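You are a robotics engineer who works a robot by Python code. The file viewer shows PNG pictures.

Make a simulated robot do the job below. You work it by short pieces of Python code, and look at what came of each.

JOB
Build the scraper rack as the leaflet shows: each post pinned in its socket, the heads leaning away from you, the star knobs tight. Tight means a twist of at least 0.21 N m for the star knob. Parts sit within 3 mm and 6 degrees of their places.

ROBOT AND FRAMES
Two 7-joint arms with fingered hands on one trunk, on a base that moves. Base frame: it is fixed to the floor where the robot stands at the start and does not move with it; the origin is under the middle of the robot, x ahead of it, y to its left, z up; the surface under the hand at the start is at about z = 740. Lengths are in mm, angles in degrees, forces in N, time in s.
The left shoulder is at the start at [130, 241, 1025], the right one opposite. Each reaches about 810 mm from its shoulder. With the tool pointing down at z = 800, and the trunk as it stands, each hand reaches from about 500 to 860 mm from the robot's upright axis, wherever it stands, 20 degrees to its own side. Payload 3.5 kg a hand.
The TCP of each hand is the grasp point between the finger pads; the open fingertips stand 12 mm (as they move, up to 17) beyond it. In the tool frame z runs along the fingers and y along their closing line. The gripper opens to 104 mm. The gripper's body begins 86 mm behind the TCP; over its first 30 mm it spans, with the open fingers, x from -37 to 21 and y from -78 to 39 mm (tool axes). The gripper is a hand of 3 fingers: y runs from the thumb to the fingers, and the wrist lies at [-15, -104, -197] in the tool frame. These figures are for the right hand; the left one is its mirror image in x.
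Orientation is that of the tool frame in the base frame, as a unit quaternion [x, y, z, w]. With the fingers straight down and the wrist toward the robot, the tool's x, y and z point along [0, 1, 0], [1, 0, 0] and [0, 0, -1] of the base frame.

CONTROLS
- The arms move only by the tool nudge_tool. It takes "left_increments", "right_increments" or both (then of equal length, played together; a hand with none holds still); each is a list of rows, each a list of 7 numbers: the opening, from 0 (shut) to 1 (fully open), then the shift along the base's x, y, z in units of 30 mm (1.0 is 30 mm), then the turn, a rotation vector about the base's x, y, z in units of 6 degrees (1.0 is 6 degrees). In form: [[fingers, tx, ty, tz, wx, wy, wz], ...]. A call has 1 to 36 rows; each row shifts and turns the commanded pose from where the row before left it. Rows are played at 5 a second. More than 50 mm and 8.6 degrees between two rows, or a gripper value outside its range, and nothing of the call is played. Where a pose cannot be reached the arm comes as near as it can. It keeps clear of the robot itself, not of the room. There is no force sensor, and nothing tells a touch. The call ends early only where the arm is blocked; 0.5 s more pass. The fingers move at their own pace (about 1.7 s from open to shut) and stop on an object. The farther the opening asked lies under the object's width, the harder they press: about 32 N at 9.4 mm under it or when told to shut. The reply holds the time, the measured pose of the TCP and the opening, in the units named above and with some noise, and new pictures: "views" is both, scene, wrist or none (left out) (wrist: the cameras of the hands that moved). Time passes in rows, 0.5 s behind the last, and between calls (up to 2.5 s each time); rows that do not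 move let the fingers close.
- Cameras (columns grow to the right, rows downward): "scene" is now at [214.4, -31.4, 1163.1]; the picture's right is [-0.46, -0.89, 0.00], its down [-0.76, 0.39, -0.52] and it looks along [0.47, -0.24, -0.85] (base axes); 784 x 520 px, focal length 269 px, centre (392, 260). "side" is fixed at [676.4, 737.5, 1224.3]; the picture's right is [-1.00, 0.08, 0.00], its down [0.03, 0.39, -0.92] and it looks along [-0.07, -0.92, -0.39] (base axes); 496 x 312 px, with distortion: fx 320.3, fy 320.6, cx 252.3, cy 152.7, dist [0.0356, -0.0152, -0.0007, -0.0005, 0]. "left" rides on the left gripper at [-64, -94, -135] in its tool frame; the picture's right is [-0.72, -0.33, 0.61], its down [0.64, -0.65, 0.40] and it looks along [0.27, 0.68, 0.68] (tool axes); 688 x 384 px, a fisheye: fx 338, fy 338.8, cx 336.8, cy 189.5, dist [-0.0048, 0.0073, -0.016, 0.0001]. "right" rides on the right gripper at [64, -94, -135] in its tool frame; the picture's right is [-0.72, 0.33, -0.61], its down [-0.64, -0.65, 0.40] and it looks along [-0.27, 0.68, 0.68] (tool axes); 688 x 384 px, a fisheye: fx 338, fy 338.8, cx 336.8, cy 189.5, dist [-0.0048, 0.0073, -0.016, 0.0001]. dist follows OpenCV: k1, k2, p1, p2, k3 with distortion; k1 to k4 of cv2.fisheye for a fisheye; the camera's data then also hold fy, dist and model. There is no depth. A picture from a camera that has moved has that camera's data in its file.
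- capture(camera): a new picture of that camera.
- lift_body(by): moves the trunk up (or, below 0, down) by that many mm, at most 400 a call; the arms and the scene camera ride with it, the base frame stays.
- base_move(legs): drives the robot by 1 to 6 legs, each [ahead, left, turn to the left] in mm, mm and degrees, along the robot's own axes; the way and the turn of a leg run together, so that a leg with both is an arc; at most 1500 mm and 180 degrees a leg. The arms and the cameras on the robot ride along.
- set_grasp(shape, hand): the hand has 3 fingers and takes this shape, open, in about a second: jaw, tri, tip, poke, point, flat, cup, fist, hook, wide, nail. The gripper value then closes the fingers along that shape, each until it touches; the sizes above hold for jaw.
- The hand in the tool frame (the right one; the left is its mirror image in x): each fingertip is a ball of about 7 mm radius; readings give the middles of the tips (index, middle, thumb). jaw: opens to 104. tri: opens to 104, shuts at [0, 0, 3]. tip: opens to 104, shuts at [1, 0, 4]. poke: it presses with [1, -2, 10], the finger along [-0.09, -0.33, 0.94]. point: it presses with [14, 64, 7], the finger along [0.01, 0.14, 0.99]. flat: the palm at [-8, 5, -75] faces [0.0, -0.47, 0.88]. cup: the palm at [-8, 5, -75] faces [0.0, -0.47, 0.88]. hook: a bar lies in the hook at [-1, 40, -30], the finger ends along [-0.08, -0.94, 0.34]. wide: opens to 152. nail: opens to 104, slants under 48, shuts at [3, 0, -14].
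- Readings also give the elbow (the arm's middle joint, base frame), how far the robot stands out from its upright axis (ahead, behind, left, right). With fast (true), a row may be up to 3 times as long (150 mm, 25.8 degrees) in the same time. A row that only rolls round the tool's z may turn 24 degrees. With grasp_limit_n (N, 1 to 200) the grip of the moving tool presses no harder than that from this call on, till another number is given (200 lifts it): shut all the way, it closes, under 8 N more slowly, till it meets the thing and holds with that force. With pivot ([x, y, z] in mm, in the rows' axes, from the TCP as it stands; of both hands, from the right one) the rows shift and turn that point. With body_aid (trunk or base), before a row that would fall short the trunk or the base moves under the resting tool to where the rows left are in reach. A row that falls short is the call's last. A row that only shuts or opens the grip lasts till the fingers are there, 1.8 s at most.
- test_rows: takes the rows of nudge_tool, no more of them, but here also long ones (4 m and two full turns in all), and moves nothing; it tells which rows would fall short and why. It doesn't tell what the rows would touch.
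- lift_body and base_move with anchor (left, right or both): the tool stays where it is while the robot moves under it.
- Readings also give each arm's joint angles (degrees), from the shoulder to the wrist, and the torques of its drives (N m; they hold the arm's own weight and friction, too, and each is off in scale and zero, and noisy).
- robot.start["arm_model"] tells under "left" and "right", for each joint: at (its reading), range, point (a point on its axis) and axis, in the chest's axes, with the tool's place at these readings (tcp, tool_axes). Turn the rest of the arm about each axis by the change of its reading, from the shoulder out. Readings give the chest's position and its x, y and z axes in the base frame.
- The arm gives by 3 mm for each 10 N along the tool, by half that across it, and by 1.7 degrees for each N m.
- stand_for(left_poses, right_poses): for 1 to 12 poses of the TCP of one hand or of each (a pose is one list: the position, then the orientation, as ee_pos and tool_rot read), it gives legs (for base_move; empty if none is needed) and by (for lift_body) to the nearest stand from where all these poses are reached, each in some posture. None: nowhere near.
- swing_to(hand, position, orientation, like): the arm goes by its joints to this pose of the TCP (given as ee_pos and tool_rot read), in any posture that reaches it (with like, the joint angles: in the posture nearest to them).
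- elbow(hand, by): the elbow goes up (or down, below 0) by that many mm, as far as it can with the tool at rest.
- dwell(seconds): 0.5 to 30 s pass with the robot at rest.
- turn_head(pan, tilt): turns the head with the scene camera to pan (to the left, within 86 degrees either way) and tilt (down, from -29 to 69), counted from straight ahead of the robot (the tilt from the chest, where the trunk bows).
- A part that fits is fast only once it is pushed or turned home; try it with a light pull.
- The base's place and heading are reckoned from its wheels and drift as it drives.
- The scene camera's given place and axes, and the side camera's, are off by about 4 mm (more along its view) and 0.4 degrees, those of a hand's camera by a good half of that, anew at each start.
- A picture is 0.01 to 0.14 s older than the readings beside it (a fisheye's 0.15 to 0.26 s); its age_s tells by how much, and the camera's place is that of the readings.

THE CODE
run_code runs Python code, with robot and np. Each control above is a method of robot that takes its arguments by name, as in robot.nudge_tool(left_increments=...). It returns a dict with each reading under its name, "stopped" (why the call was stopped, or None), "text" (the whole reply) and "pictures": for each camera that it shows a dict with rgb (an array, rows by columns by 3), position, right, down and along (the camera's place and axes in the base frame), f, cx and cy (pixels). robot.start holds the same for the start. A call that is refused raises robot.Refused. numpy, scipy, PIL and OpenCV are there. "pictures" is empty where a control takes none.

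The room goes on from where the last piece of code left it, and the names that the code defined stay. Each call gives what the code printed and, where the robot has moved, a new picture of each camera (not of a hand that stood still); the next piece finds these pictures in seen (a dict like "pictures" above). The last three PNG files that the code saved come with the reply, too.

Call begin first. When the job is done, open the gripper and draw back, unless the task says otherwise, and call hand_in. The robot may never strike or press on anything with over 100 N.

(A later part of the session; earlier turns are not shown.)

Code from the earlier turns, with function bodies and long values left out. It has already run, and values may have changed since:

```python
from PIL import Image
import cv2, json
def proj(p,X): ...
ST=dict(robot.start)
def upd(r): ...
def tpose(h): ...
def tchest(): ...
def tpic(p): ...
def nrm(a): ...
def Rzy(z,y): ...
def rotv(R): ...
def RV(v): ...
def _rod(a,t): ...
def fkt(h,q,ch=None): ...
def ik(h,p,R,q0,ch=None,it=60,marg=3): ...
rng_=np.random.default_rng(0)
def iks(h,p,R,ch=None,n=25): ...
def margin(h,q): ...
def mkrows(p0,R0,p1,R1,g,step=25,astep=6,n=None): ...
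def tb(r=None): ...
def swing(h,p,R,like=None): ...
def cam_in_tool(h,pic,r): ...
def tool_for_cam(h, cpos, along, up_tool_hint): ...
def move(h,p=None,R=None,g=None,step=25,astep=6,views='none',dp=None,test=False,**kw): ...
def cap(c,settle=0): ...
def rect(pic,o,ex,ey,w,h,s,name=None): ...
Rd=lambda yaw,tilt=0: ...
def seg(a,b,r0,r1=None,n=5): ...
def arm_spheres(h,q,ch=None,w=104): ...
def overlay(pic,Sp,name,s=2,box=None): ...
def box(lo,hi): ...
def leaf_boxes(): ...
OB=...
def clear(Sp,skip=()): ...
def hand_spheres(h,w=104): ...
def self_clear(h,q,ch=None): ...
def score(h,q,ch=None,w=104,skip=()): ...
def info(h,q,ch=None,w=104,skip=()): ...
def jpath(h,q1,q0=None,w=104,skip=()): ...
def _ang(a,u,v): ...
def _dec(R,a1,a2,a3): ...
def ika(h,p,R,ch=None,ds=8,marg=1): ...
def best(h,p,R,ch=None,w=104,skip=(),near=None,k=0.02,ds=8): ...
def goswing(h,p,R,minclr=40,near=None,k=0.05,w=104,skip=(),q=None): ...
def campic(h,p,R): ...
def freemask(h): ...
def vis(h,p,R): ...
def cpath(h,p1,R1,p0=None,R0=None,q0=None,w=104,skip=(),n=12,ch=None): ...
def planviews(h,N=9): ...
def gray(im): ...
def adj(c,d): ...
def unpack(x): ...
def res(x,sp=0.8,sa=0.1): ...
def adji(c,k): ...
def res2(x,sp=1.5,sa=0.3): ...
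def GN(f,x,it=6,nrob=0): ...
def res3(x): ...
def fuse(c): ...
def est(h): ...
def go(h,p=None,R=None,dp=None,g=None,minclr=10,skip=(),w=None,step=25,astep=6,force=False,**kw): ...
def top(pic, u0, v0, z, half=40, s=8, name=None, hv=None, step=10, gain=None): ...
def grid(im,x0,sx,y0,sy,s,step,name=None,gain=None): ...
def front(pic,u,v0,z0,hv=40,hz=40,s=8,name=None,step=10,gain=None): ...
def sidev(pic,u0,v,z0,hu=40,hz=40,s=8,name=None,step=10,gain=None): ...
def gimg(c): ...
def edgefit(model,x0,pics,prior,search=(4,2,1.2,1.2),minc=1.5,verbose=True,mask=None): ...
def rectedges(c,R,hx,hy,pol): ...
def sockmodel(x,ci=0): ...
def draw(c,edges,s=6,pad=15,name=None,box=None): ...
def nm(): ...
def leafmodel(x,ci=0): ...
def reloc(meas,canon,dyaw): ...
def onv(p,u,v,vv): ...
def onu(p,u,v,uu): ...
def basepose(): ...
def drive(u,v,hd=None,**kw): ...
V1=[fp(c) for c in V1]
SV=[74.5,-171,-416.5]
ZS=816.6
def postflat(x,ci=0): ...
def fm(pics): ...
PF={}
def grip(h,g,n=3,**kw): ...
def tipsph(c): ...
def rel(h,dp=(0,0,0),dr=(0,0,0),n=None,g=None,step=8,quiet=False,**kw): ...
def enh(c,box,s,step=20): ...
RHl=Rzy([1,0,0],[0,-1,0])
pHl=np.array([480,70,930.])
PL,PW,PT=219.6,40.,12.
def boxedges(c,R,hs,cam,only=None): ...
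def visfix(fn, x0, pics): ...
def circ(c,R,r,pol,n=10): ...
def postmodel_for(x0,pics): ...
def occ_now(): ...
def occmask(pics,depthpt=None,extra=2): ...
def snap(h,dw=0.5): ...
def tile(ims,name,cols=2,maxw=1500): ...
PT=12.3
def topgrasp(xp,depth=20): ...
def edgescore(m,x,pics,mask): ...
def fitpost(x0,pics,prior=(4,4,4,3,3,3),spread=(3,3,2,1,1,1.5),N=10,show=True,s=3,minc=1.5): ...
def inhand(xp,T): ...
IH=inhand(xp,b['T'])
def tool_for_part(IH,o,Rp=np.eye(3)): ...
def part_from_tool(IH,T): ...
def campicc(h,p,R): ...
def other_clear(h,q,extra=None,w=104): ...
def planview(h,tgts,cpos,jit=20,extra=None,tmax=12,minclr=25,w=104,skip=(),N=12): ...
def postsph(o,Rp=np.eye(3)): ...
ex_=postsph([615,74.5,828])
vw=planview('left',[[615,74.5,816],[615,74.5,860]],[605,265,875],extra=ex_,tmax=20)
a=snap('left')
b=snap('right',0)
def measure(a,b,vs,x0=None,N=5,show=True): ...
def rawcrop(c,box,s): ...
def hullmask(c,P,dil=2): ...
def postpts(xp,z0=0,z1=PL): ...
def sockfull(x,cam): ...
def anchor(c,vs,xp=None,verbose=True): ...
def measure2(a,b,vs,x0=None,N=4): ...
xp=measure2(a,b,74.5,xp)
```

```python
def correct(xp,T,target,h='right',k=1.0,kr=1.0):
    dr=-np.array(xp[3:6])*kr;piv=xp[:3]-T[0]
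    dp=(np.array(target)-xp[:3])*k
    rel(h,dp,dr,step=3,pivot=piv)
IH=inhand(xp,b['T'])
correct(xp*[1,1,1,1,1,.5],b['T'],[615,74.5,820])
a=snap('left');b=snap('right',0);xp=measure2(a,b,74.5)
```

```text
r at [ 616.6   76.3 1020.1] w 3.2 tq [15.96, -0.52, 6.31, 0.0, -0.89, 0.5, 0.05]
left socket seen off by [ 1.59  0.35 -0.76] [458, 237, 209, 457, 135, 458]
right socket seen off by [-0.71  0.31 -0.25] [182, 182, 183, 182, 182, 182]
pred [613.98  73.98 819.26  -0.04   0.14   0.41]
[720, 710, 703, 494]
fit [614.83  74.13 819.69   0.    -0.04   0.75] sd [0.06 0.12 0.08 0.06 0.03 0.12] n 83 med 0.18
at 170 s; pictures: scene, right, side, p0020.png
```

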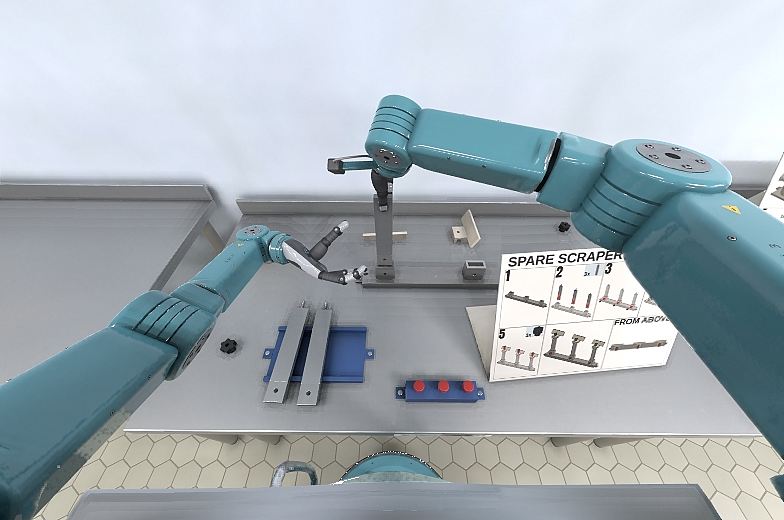

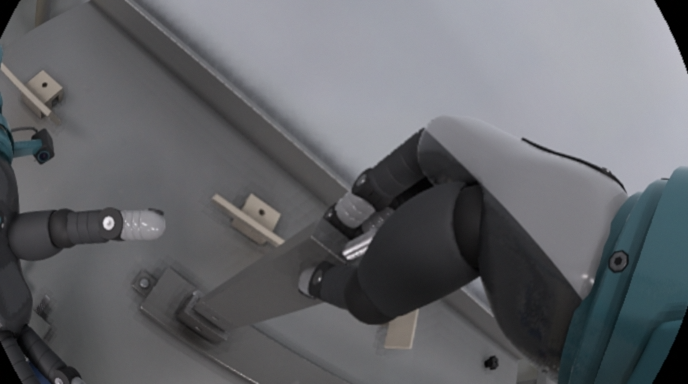

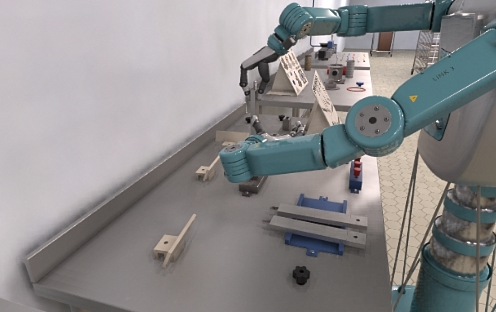

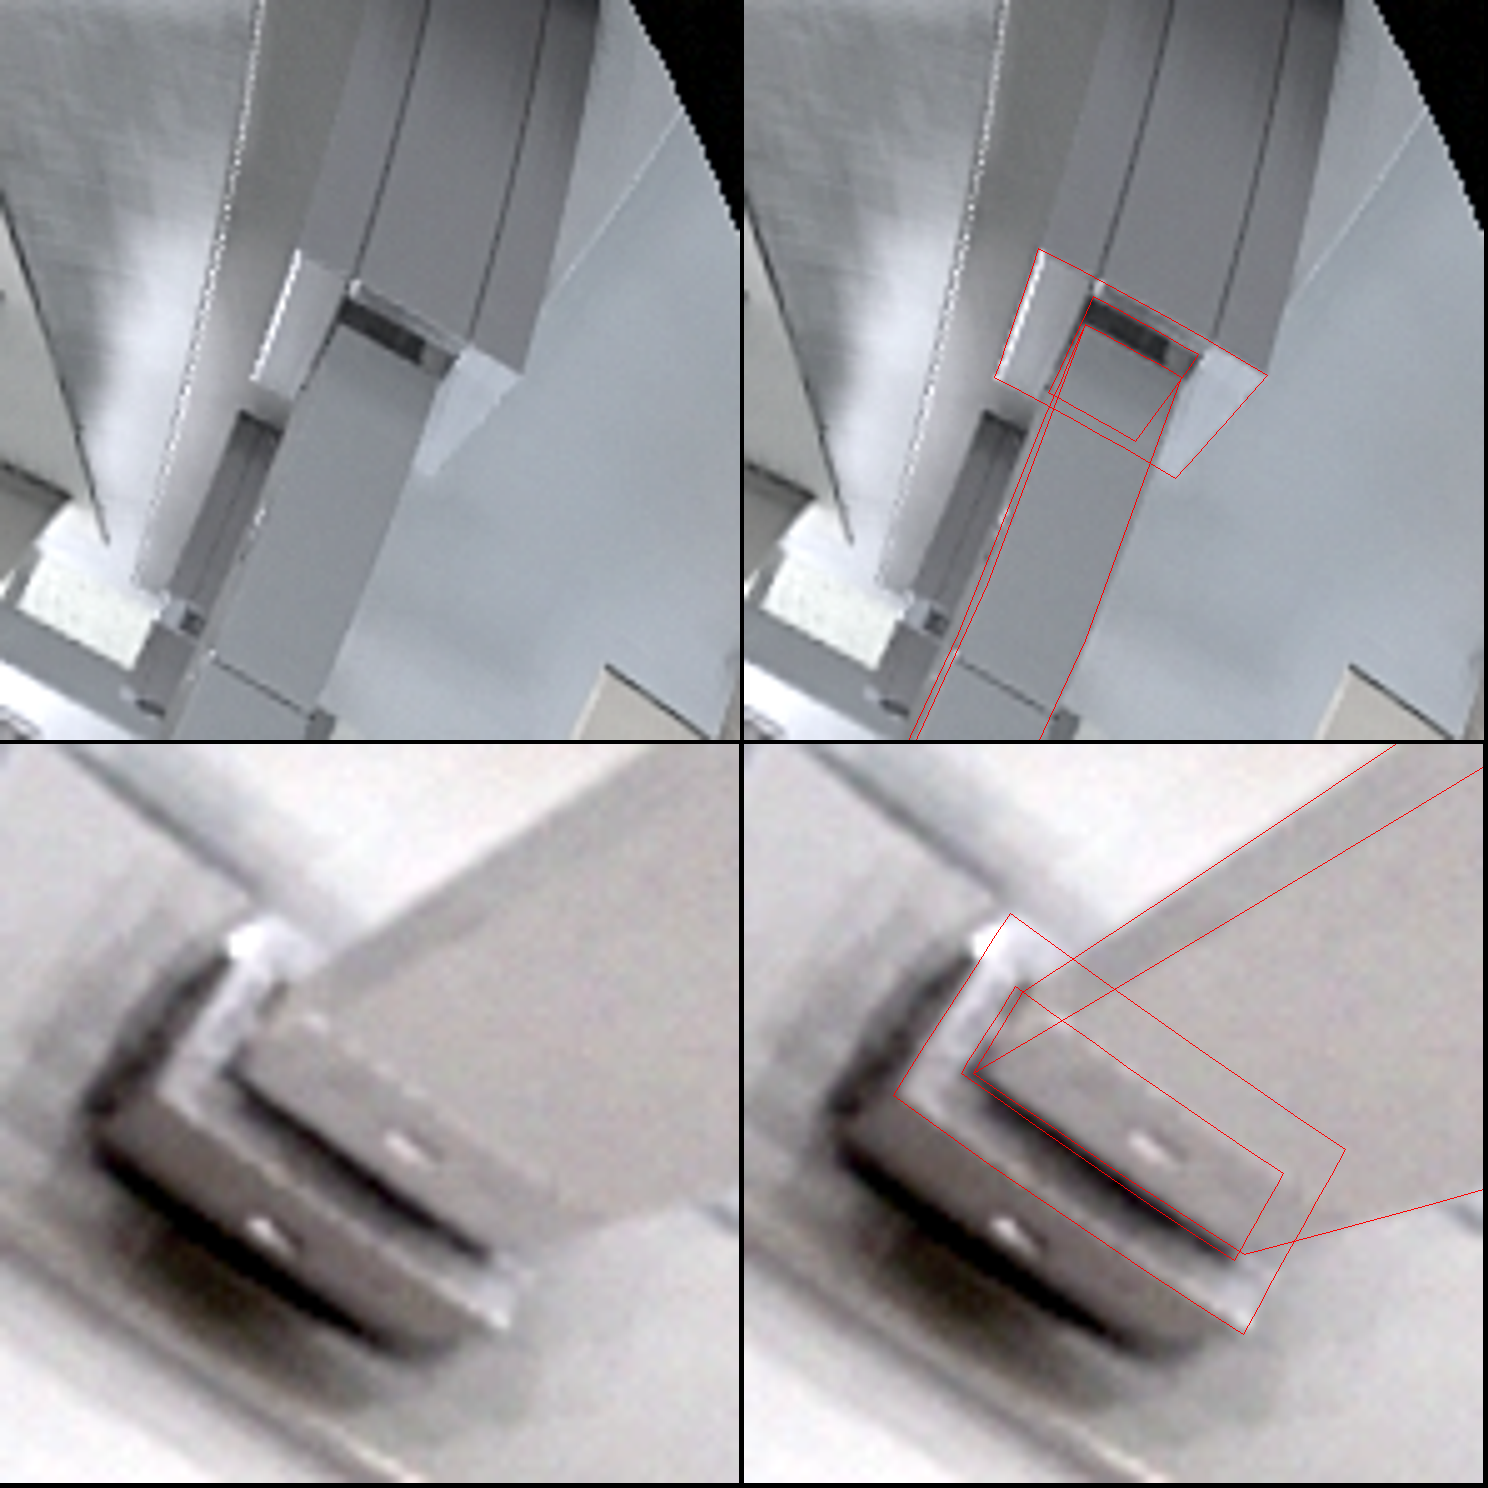

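```python
TS=np.array([.35,.3,.2,.2,.05,.04,.03])
def tq(h): return np.array(ST[h+'_joint torques'])
def force(h,tq0,at=None):
    # force that the hand exerts on the world (N), table axes, from the change of torques
    p,R,Ps,As=fkt(h,ST[h+'_joint angles']);p=p if at is None else np.array(at)
    J=np.cross(As,(p-Ps)/1000)
    return np.linalg.lstsq(J/TS[:,None],(tq(h)-tq0)/TS,rcond=None)[0]
def tqavg(h,n=2):
    o=[]
    for i in range(n):upd(robot.dwell(seconds=.5));o.append(tq(h))
    return np.mean(o,0)
IH=inhand(xp,b['T'])
correct(xp*[1,1,1,1,1,.8],b['T'],[615,74.5,818.7]);t0_=tq('right')
for i in range(3):
    rel('right',[0,0,-2],n=3);print('F',force('right',t0_))
a=snap('left');b=snap('right',0);xp=measure2(a,b,74.5)
```

```text
r at [ 618.5   75.5 1018.9] w 3.2 tq [16.35, -0.83, 6.2, -0.05, -0.85, 0.37, 0.15]
r at [ 617.7   76.1 1017.3] w 3.2 tq [16.25, -1.04, 6.31, 0.03, -0.82, 0.46, 0.08]
F [-0.06  0.33  0.01]
r at [ 618.1   77.1 1014.7] w 2.9 tq [16.06, -0.69, 6.01, 0.12, -0.8, 0.43, 0.13]
F [ 0.18  0.33 -0.65]
r at [ 618.6   76.3 1012.9] w 2.9 tq [16.44, -0.76, 5.98, -0.11, -0.87, 0.51, 0.07]
F [ 0.68  0.48 -0.64]
left socket seen off by [ 1.75  0.52 -1.26] [412, 413, 199, 220, 161, 413]
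right socket seen off by [-0.26  0.21 -0.11] [192, 192, 192, 192, 192, 192]
pred [617.01  74.16 812.52   0.01  -0.07   0.15]
[752, 705, 703, 535]
fit [614.91  75.11 814.94   0.13   0.09   1.25] sd [0.07 0.12 0.08 0.06 0.04 0.12] n 73 med 0.22
at 174 s; pictures: scene, right, side, p0021.png
```

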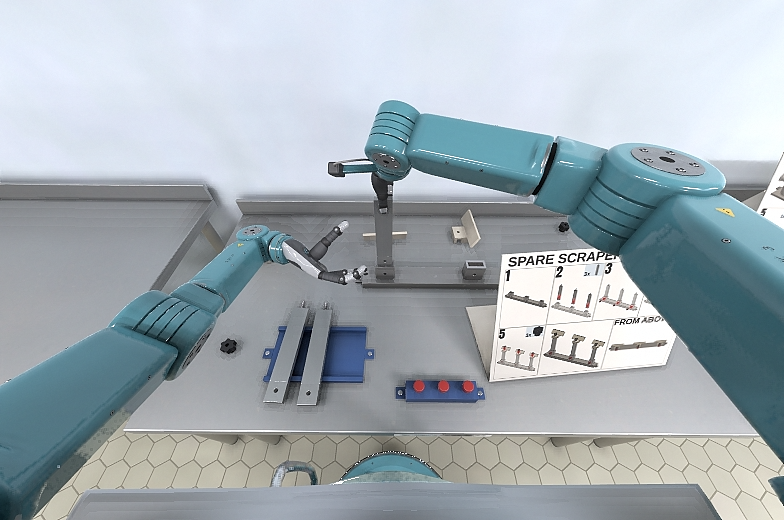

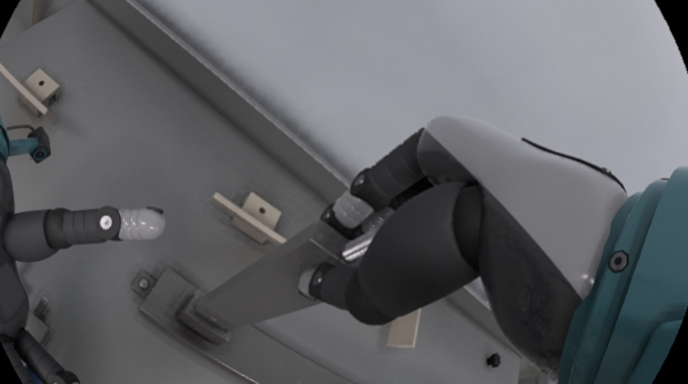

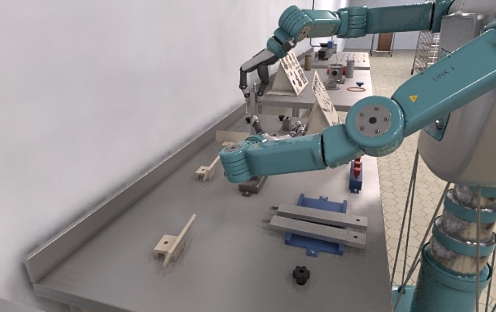

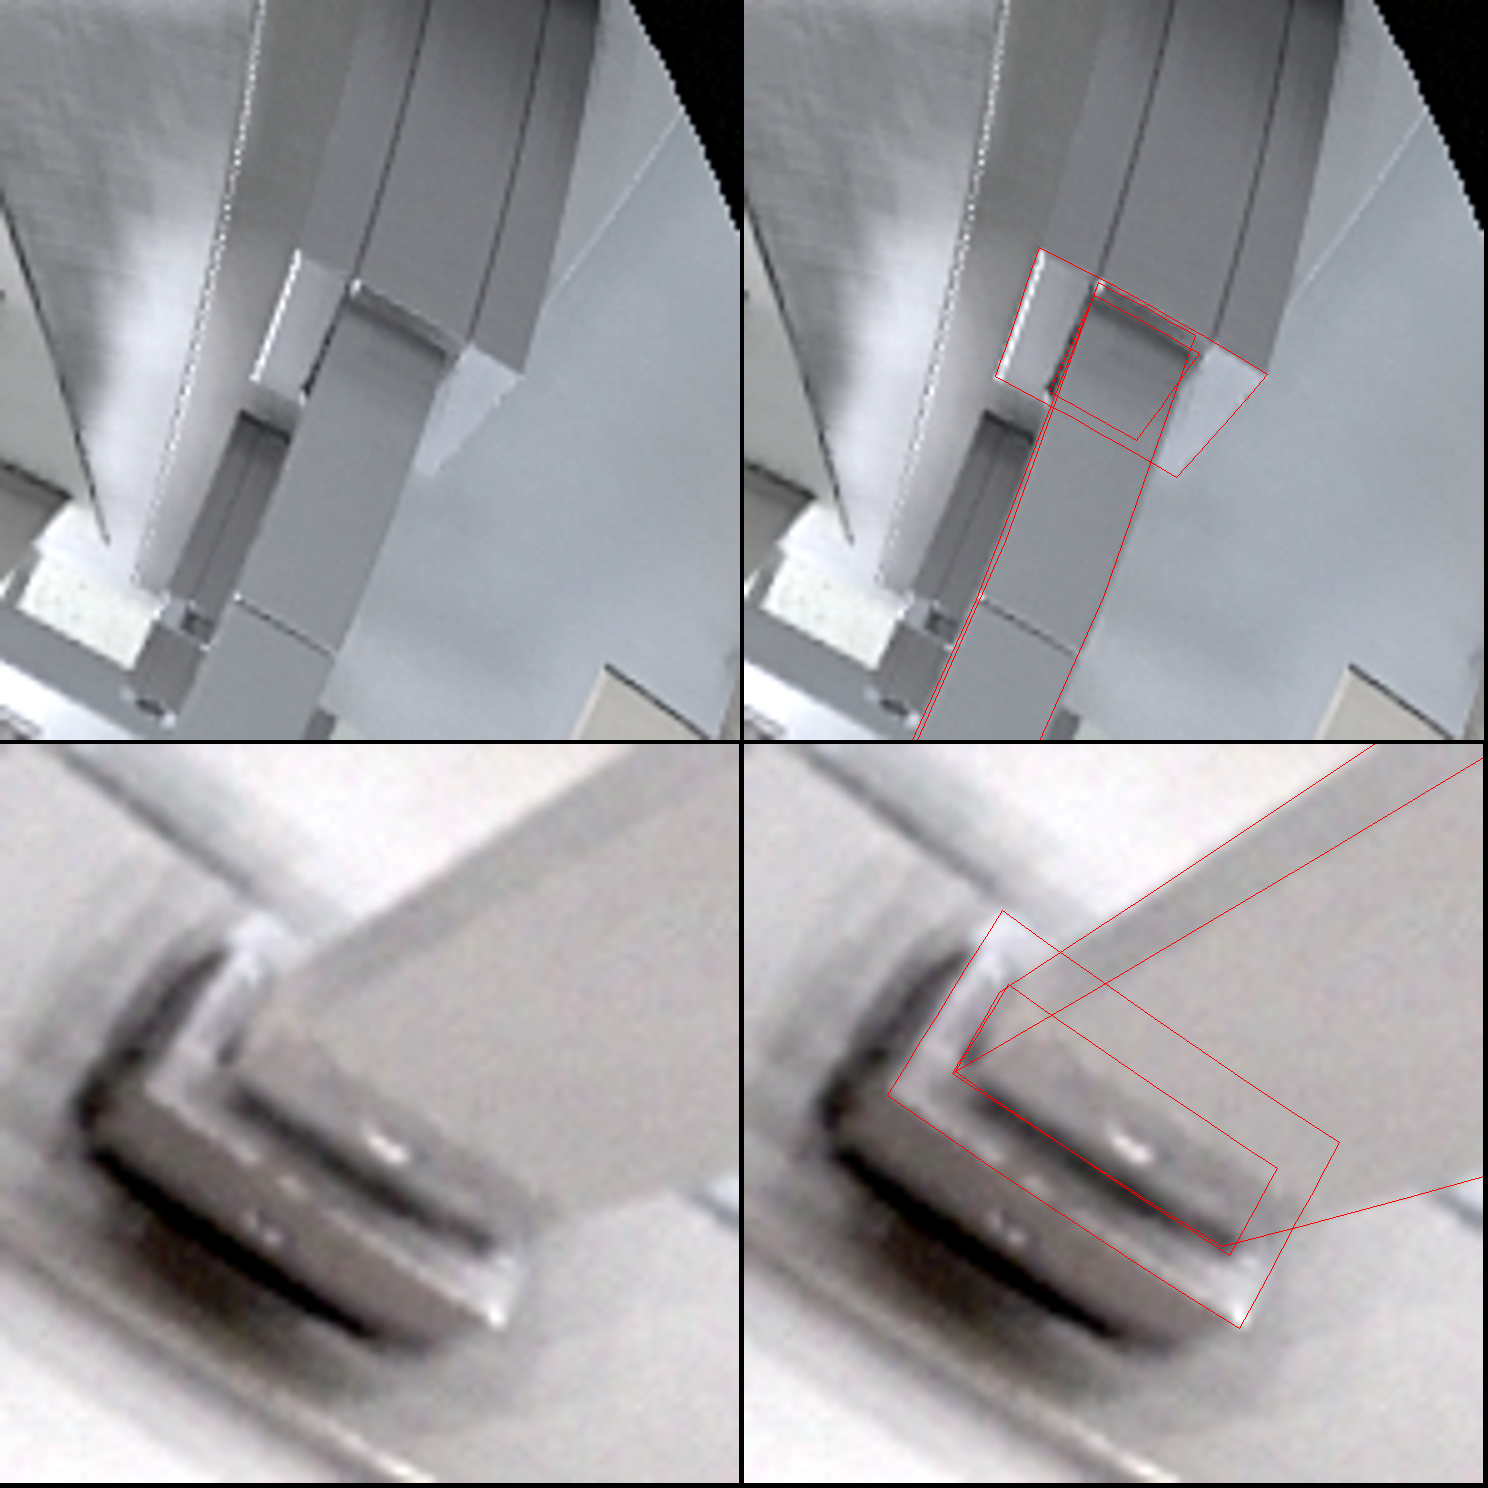

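```python
def push(h,d,dist,step,Fmax,t0=None,n=3,at=None):
    d=nrm(d);t0=tq(h) if t0 is None else t0;s=0
    while s<dist-1e-6:
        st=min(step,dist-s);r=rel(h,d*st,n=n,quiet=True);s+=st;F=force(h,t0,at)
        print(f'{s:.1f}',est(h)[0].round(1),'F',F.round(1),'w',ST[h+'_gripper_width'])
        if np.linalg.norm(F)>Fmax or r['stopped']:break
    return s,F
push('right',[0,0,-1],40,5,6,t0_);push('right',[0,0,-1],16,2,8,t0_)
a=snap('left');b=snap('right',0)
```

```text
5.0 [ 618.9   75.8 1008.3] F [ 0.3  0.4 -0.2] w 2.9
10.0 [ 618.    76.2 1002.3] F [ 0.2  0.4 -0.5] w 2.9
15.0 [618.7  76.1 997.2] F [ 0.3  0.4 -0.4] w 2.9
20.0 [619.   76.1 992.6] F [-0.2  0.4  0.1] w 2.9
25.0 [617.6  76.2 988. ] F [-0.2 -0.1  0.1] w 2.9
30.0 [618.1  76.9 983.3] F [-0.3  0.2  0.4] w 2.8
35.0 [618.8  76.4 976.5] F [ 0.1  0.5 -0.3] w 2.8
40.0 [616.6  77.1 972.2] F [-1.  -0.   0.3] w 2.8
2.0 [617.1  76.7 969.7] F [-0.8 -0.1  0.2] w 2.7
4.0 [618.3  76.5 968. ] F [-0.2  0.4 -0.3] w 2.5
6.0 [616.9  77.2 967.7] F [-0.3  0.6 -2. ] w 2.5
8.0 [617.6  76.5 967.1] F [-0.6  1.1 -6.3] w 2.5
10.0 [616.8  77.2 966.8] F [-1.2  0.8 -9. ] w 2.5
at 186 s; pictures: scene, right, side
```

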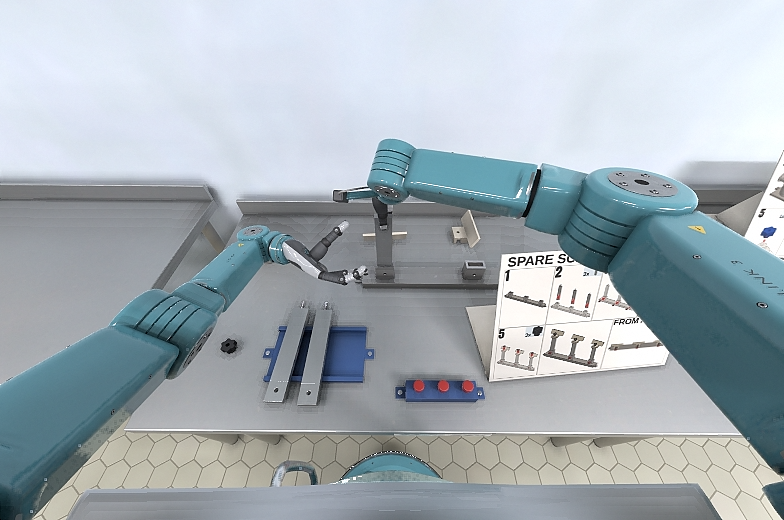

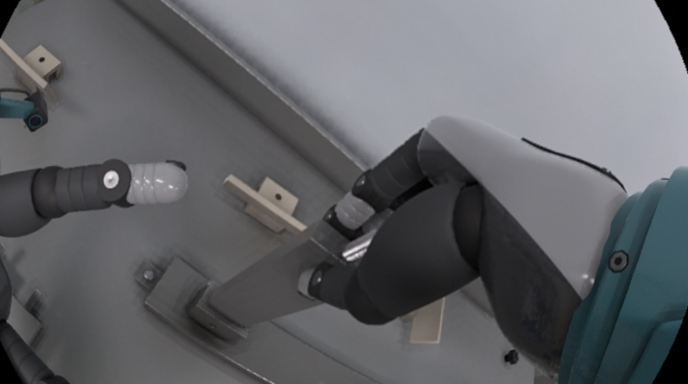

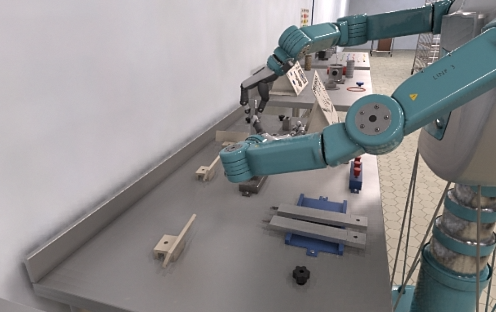

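```python
rel('right',[0,0,4],n=2);print(force('right',t0_))
tile([front(V1[i],600.75,74.5,788,32,32,7) for i in(4,8,3,5)],nm())
ex_=postsph([615,74.5,767]);ex_[:,3]=40
vw=planview('left',[[601,74.5,788],[615,74.5,860]],[450,76,797],jit=8,extra=ex_,tmax=25,minclr=20)
```

```text
r at [616.8  77.  967.2] w 2.5 tq [15.08, -0.49, 5.14, 0.47, -0.42, 0.23, 0.06]
[-1.24 -0.06 -2.34]
19 view [383. -62. 890.] [ 0.29 -0.83  0.48] [-0.86 -0.44 -0.25] {'q': array([ 24.77,   0.24, -37.19,  56.51, -60.98,  81.37, -51.12]), 'clr': (26.7, 'pinholder', 21), 'm': 14, 'err': np.float64(0.1), 'self': 19} other 24
at 187 s; pictures: scene, side, p0022.png
```

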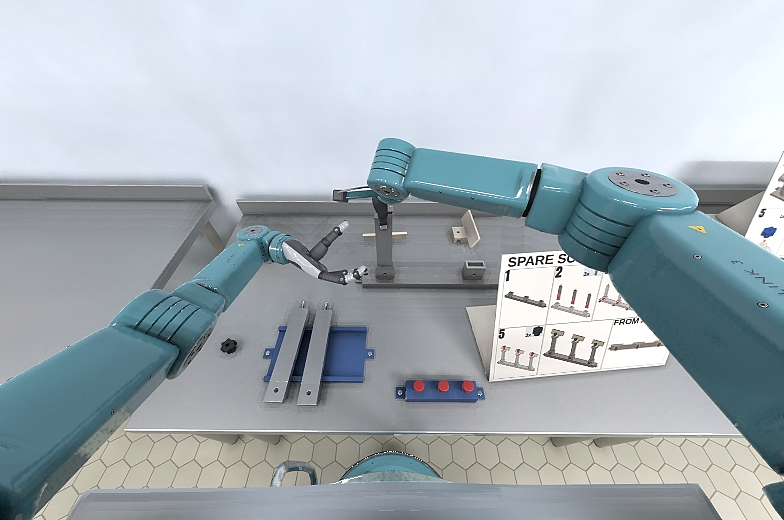

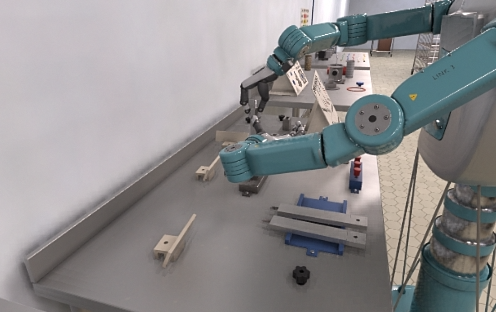

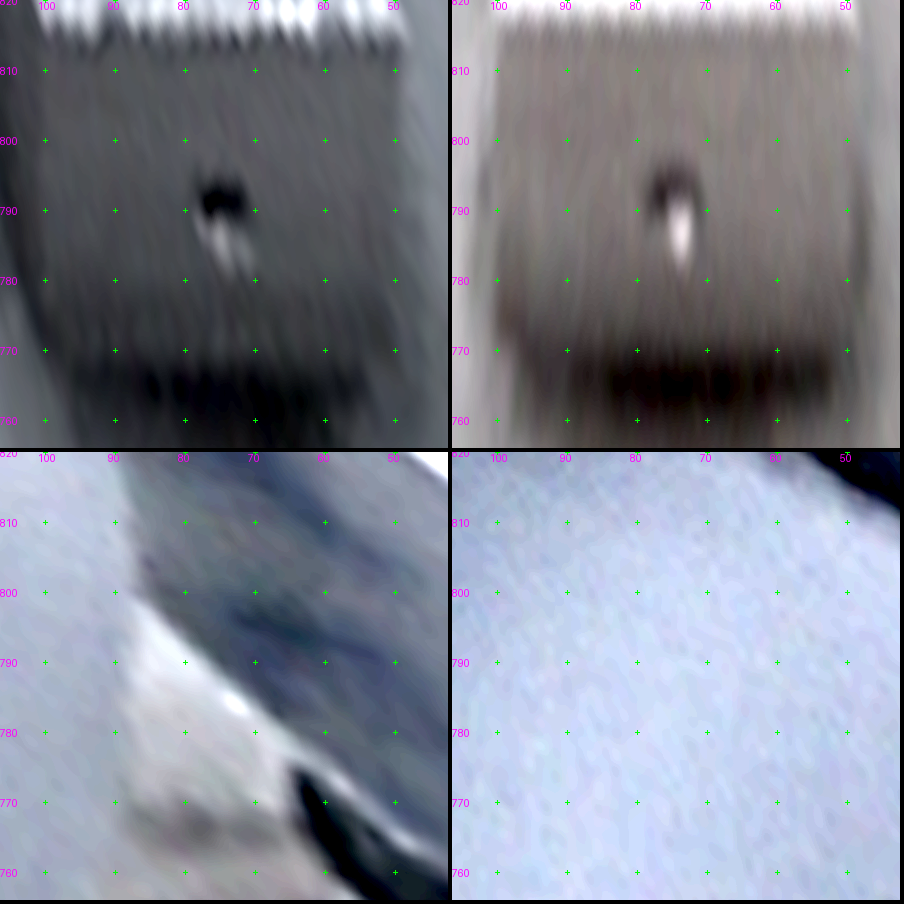

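```python
push('right',[0,0,1],4,2,6,t0_)
push('right',[0,0,-1],16,2,17,t0_)
push('right',[0,0,1],14,2,30,t0_) if False else None
```

```text
2.0 [617.1  76.7 967.2] F [-0.1  0.4 -1.3] w 2.5
4.0 [618.1  76.2 969.3] F [-1.6 -0.5  1.3] w 2.3
2.0 [617.5  75.9 967.8] F [ 0.2  0.3 -0.6] w 2.3
4.0 [618.   75.5 966.2] F [-0.2  0.6 -3.4] w 2.7
6.0 [617.6  75.9 965.9] F [ 0.3  0.9 -7.1] w 2.7
8.0 [617.1  75.3 966. ] F [-1.4  0.7 -9. ] w 2.7
10.0 [618.5  75.8 966.1] F [ -1.1   1.3 -12.6] w 2.7
12.0 [617.9  76.  965.8] F [ -0.9   1.5 -14.4] w 2.7
14.0 [618.7  76.5 966. ] F [ -1.4   1.3 -16.6] w 3.0
16.0 [619.3  75.6 965.1] F [ -0.7   0.8 -19.6] w 3.1
at 194 s; pictures: scene, side
```

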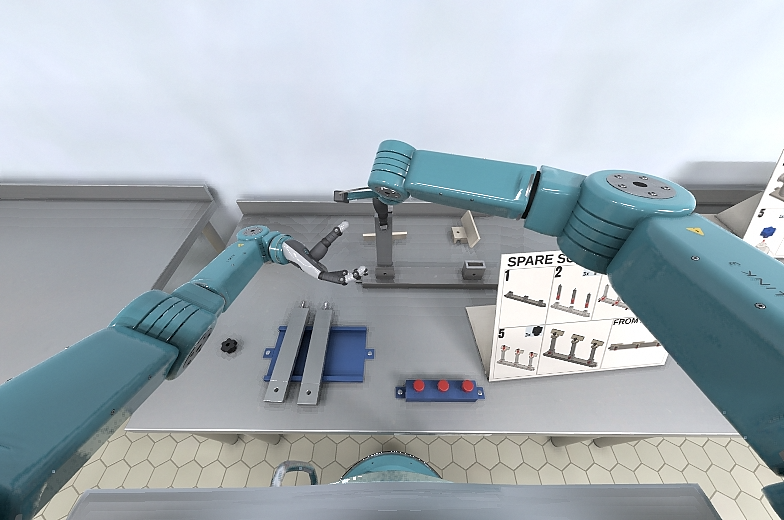

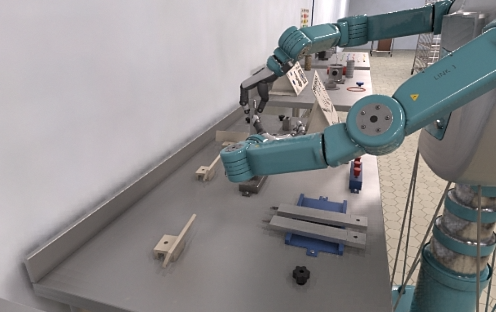

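```python
rel('right',[0,0,11],n=4);print(force('right',t0_))
push('right',[0,0,1],6,2,8,t0_)
```

```text
r at [616.9  76.4 965.2] w 3.1 tq [13.07, -0.96, 4.87, 0.75, -0.22, 0.4, 0.02]
[-0.81  1.18 -4.86]
2.0 [616.2  76.8 965.5] F [-1.   0.2 -0.8] w 2.5
4.0 [617.9  75.7 968.2] F [-1.5 -0.2  0.7] w 3.5
6.0 [617.7  76.6 970.1] F [-1.1  0.3  1. ] w 3.3
at 198 s; pictures: scene, right, side
```

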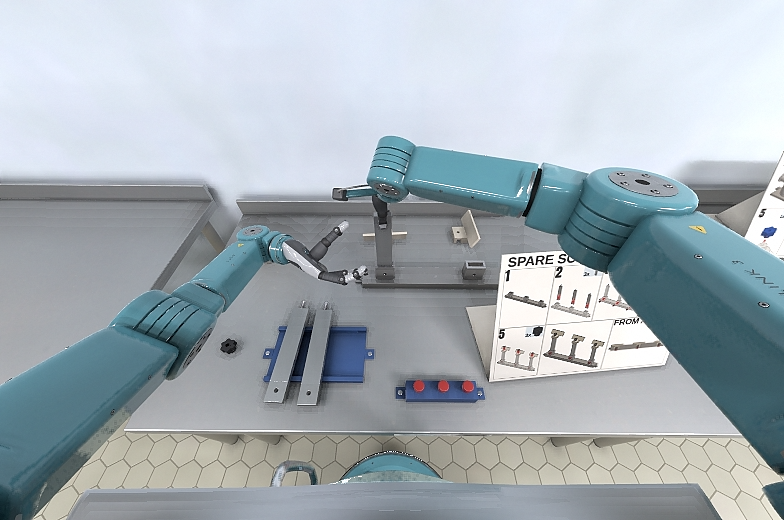

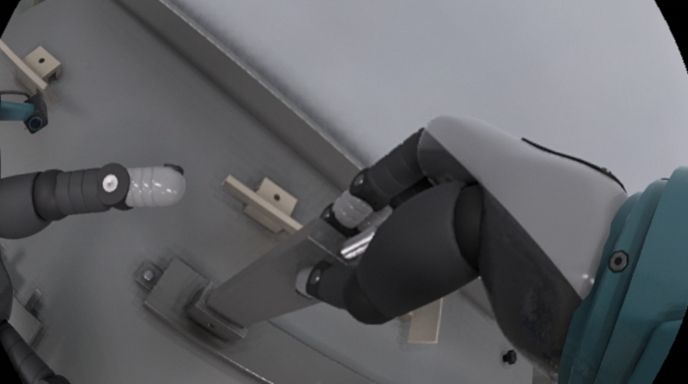

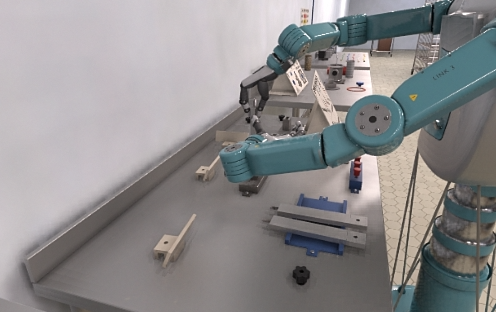

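```python
push('right',[0,0,-1],6,2,3,t0_)
grip('right',40/104,n=3);rel('right',[0,0,75],step=12)
b=snap('right');a=snap('left',0)
xq=fitpost([615,74.5,767,0,0,0],[a,b],spread=(1,1,1,.3,.3,.5),N=3)
def addpost(i):OB[f'post{i}']=box([608,SV[i-1]-20,816],[622,SV[i-1]+20,988]);OB[f'stud{i}']=box([610,SV[i-1]-5,988],[620,SV[i-1]+5,1011])
addpost(1)
```

```text
2.0 [617.1  75.4 967.5] F [-0.8 -0.   0.4] w 3.3
4.0 [617.8  76.6 966.4] F [-1.   0.4  0.6] w 3.3
6.0 [617.6  76.4 965.9] F [-1.3  0.6 -3.9] w 3.3
r width 38.5 tips [[7.2, 26.9, 4.0], [-11.1, 26.9, 4.0], [-0.4, -28.5, 2.9]] None
r at [ 617.    77.  1039.5] w 38.5 tq [15.24, -0.61, 5.5, 0.15, -0.48, 0.22, 0.06]
[983, 982, 937]
fit [616.43  74.43 767.07   0.02  -0.23  -1.19] sd [0.06 0.14 0.07 0.05 0.02 0.11] n 118 med 0.34
at 205 s; pictures: scene, right, side, p0023.png
```

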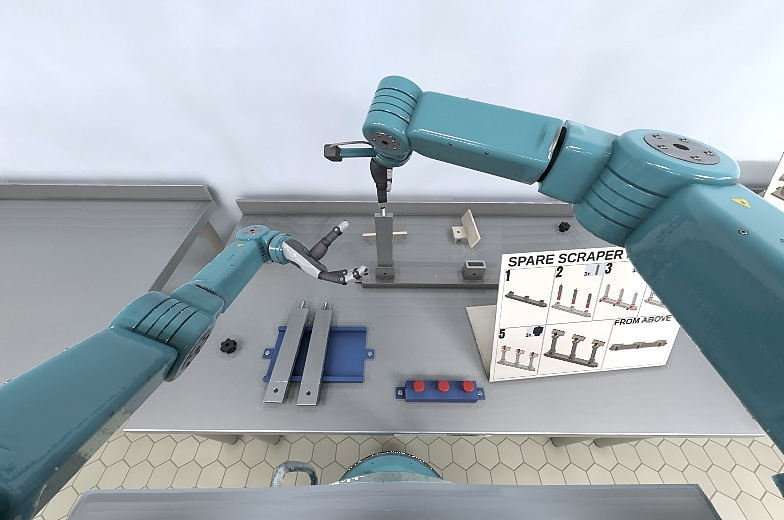

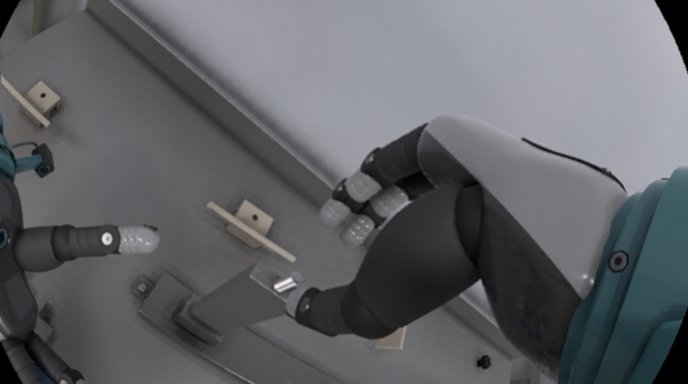

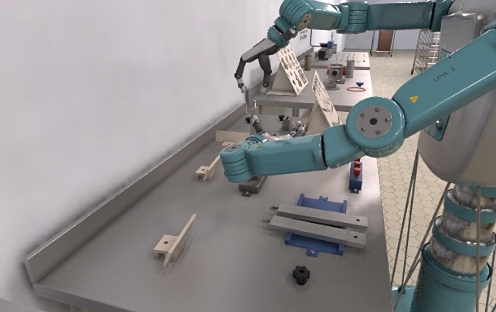

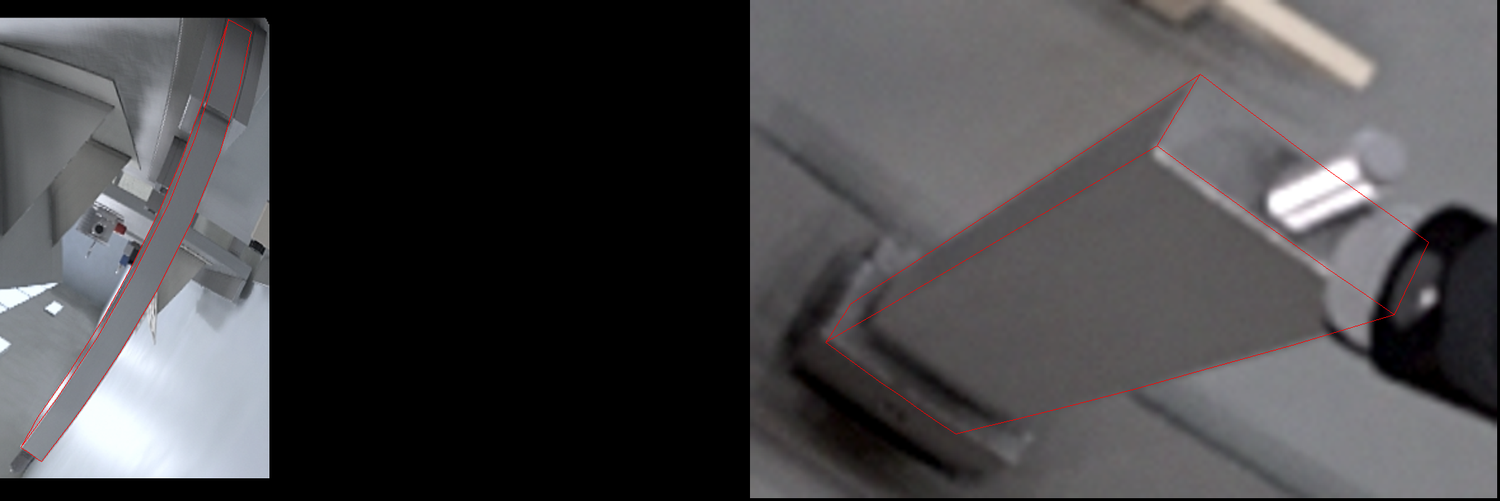

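```python
GV=a
tile([sidev(GV,470,-229,875,150,150,2.4,step=20),sidev(GV,470,-478,875,150,150,2.4,step=20)],nm())
go('right',[600,40,1110],Rd(0));go('right',[520,-60,1130],Rd(0))
go('left',[451,200,921],RV([0,0,-20])@RHl)
x=PF['B'];Rg=Rd(-90+x[3])
print(cpath('left',[420,200,930],Rg))
```

```text
r at [ 600.3   39.2 1110. ] err [ 0.3 -0.8  0. ] [ 0.  -0.3 -0.1] w 38.5 q [101, 13, -82, 82, 59, -86, 68] clr (30.4, 'stud1', 14)
r at [ 519.7  -60.6 1127.9] err [-0.3 -0.6 -2.1] [ 0.  0. -0.] w 38.5 q [103, 36, -79, 113, 65, -93, 74] clr (94.9, 'stud1', 0)
l at [451.3 200.1 921.6] err [0.3 0.1 0.6] [ 0.2 -0.3  0. ] w 98.6 q [-6, 34, -15, 110, -57, 35, -5] clr (60.8, 'posts', 27)
{'q': array([ 110.61,   46.23, -128.8 ,  110.48,  124.59,  -31.81,  -55.29]), 'clr': (78.6, 'posts', 27), 'm': 1, 'err': np.float64(0.2), 'self': 153}
at 210 s; pictures: scene, right, left, side, p0024.png
```

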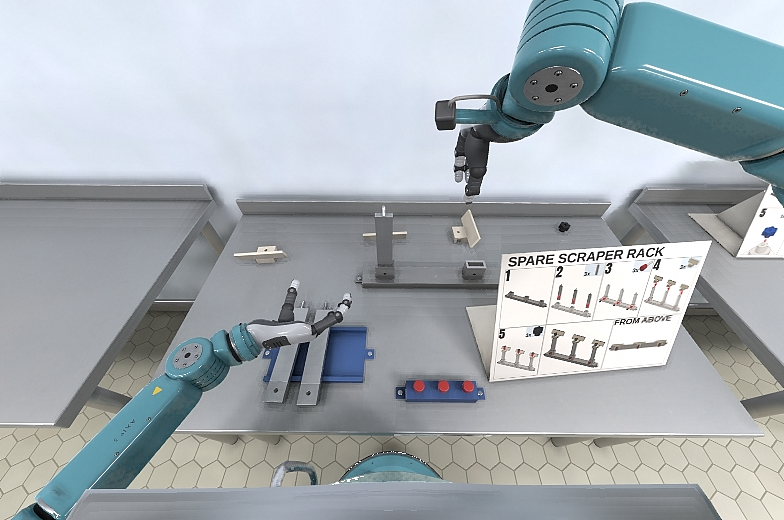

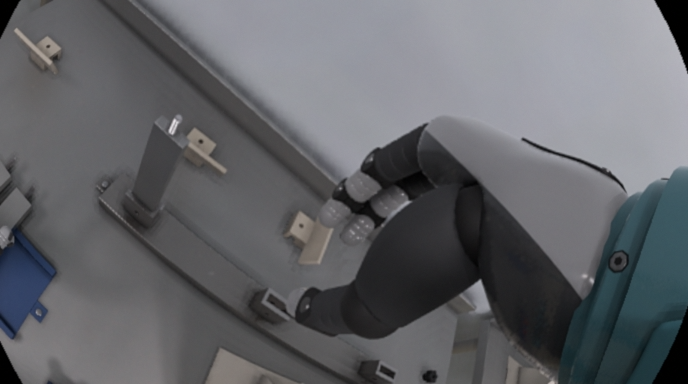

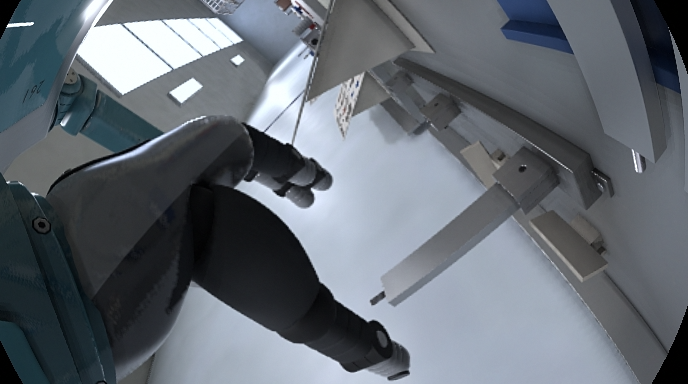

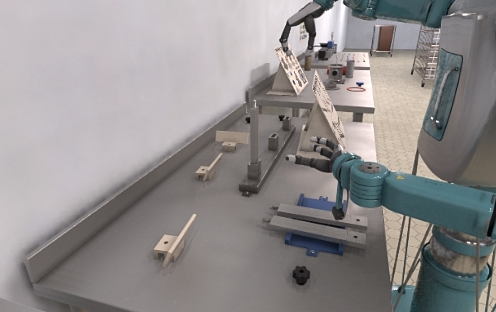

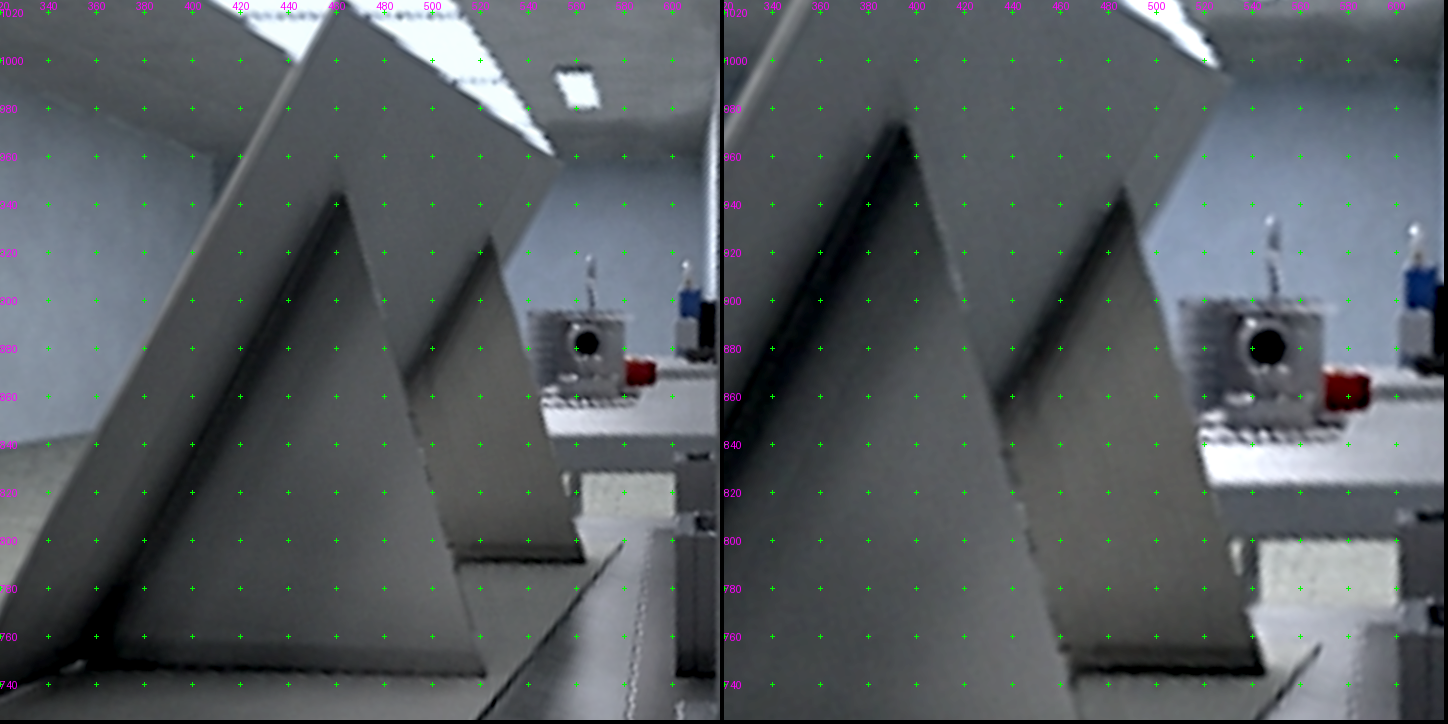

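```python
def ikn(h,p,R,q):
    q,e=ik(h,np.array(p,float),R,np.array(q,float));assert e<1,e;return q
def pick_post(key):
    x=PF[key];Rg=Rd(-90+x[3]);ax=RV([0,0,x[3]])@[1,0,0];pc=np.array([x[0],x[1],0])+2*ax
    go('left',pc+[0,0,830],Rg,g=54/104,minclr=20);grip('left',54/104,n=2)
    a=snap('left');p,R=a['T']
    rel('left',pc+[0,0.5,792]-p,rotv(Rg@R.T))
    a=snap('left')
    x2=edgefit(postflat,x,[a],[3,3,.01,1,.01,.01],search=(3,1.5),minc=2,mask=occmask([a]))
    pc2=np.array([x2[0],x2[1],0])+1.5*ax;print(pc,pc2)
    if np.linalg.norm(pc2-pc)>3:raise RuntimeError('post moved?')
    rel('left',(pc+pc2)/2+[0,0,765.2]-a['T'][0],step=5)
    a=snap('left');print(a['T'][0],tipsph(a));return a
q=ikn('left',[420,220,930],Rg,[61,41,-64,107,86,-67,-35])
r=goswing('left',[420,220,930],Rg,q=q,minclr=30)
if r is not None:a=pick_post('B')
```

```text
q=[58, 53, -61, 110, 93, -67, -44] m=34 hand=(150.0, 'posts', 14) arm=(274.3, 'post1', 14) self=190 el=[ 237.  521. 1113.] path (61.1, 'posts', 27)
l at [390.7 231.1 829. ] err [-1.4  1.4 -1. ] [-0.1 -0.1 -0.2] w 51.3 q [44, 53, -62, 106, 86, -58, -53] clr (50.0, 'posts', 14)
l width 53.3 tips [[-6.0, 34.0, 3.8], [10.9, 34.0, 4.0], [0.1, -34.9, 3.5]] None
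l at [393.7 229.7 792.9] w 53.2 tq [8.35, 3.63, 4.71, 2.87, 0.34, 0.35, -0.02]
fit [390.94 230.18 768.32  -0.27 219.39  40.14] sd [0.05 0.06 0.01 0.06 0.01 0.01] n 46 med 0.25
[392.04 229.7    0.  ] [392.44 230.18   0.  ]
l at [392.3 230.4 764.4] w 53.2 tq [8.23, 3.83, 4.79, 3.37, 0.38, 0.34, 0.1]
[392.55 230.02 764.73] [[386.56 196.01 761.     7.  ]
 [403.46 196.01 760.82   7.  ]
 [392.64 264.91 761.15   7.  ]]
at 221 s; pictures: scene, left, side
```

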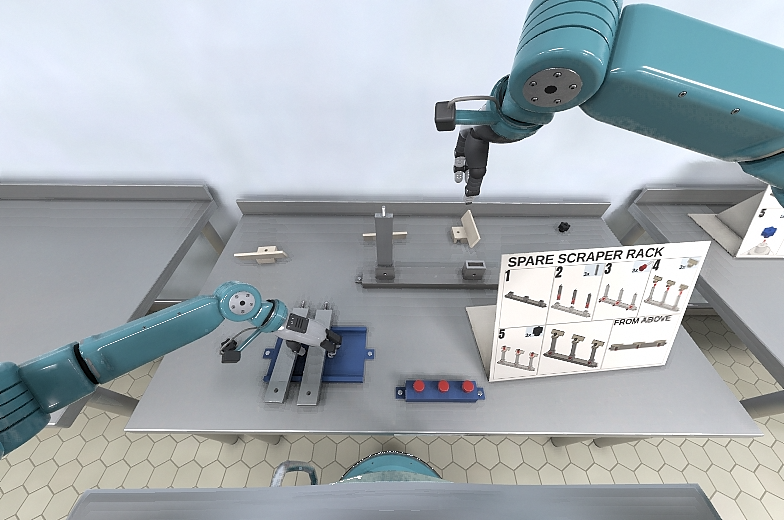

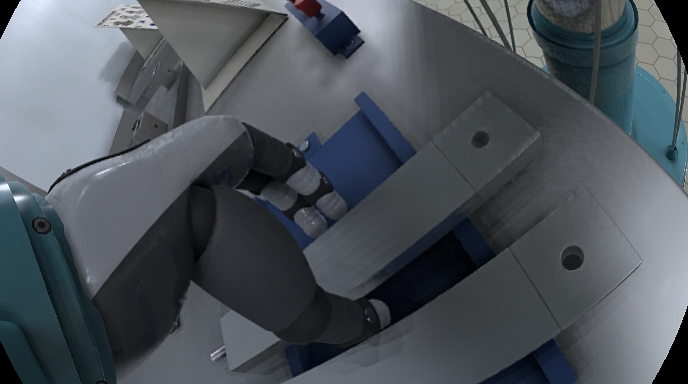

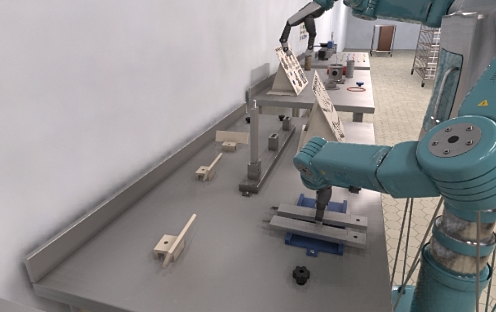

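```python
def lift_and_present():
    grip('left',0,n=2);rel('left',[0,0,15],step=4)
    assert 27<ST['left_gripper_width']<38
    p,R=est('left')
    go('left',[400,p[1],860],R,step=12,force=True);go('left',[430,150,930],Rd(-90),step=15,w=40)
    go('left',pHl,RHl,step=15,astep=4,w=40)
    assert 27<ST['left_gripper_width']<38
    go('right',[483,70,1110],Rd(0),g=40/104,minclr=20)
    a=snap('left');b=snap('right',0)
    xp=fitpost(np.r_[a['T'][0]+[5,2,-111],1,0.3,0.7],[a,b],spread=(2,2,2,1,1,2),N=8)
    return a,b,xp
a,b,xp=lift_and_present()
```

```text
l width 28.3 tips [[-3.8, 22.6, 4.0], [11.0, 23.1, 3.9], [0.3, -25.4, 2.7]] None
l at [391.3 230.6 778.8] w 27.7 tq [9.81, 4.2, 5.54, 3.57, 0.82, 0.3, 0.08]
l at [399.7 230.2 859.7] err [-0.3 -0.4 -0.3] [-0.   0.4 -0.1] w 27.7 q [48, 53, -61, 108, 88, -61, -50] clr (4.8, 'posts', 0)
l at [430.3 148.2 930. ] err [ 0.3 -1.8  0. ] [ 0.  -0.  -0.1] w 28.0 q [59, 40, -61, 107, 84, -69, -35] clr (84.8, 'posts', 7)
l at [478.8  70.2 930.7] err [-1.2  0.2  0.7] [0.2 0.2 0.2] w 27.9 q [14, 26, -55, 113, -55, -21, -15] clr (74.4, 'posts', 27)
r at [ 483.    70.6 1110.1] err [-0.   0.6  0.1] [ 0.   0.1 -0.1] w 38.5 q [103, 12, -81, 106, 62, -100, 90] clr (129.4, 'stud1', 0)
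[1018, 1018, 1018, 1018, 782, 673, 563, 430]
fit [478.52  74.51 819.27   1.23   2.01   1.5 ] sd [0.22 0.15 0.06 0.05 0.06 0.16] n 108 med 0.18
at 235 s; pictures: scene, right, left, side, p0025.png
```

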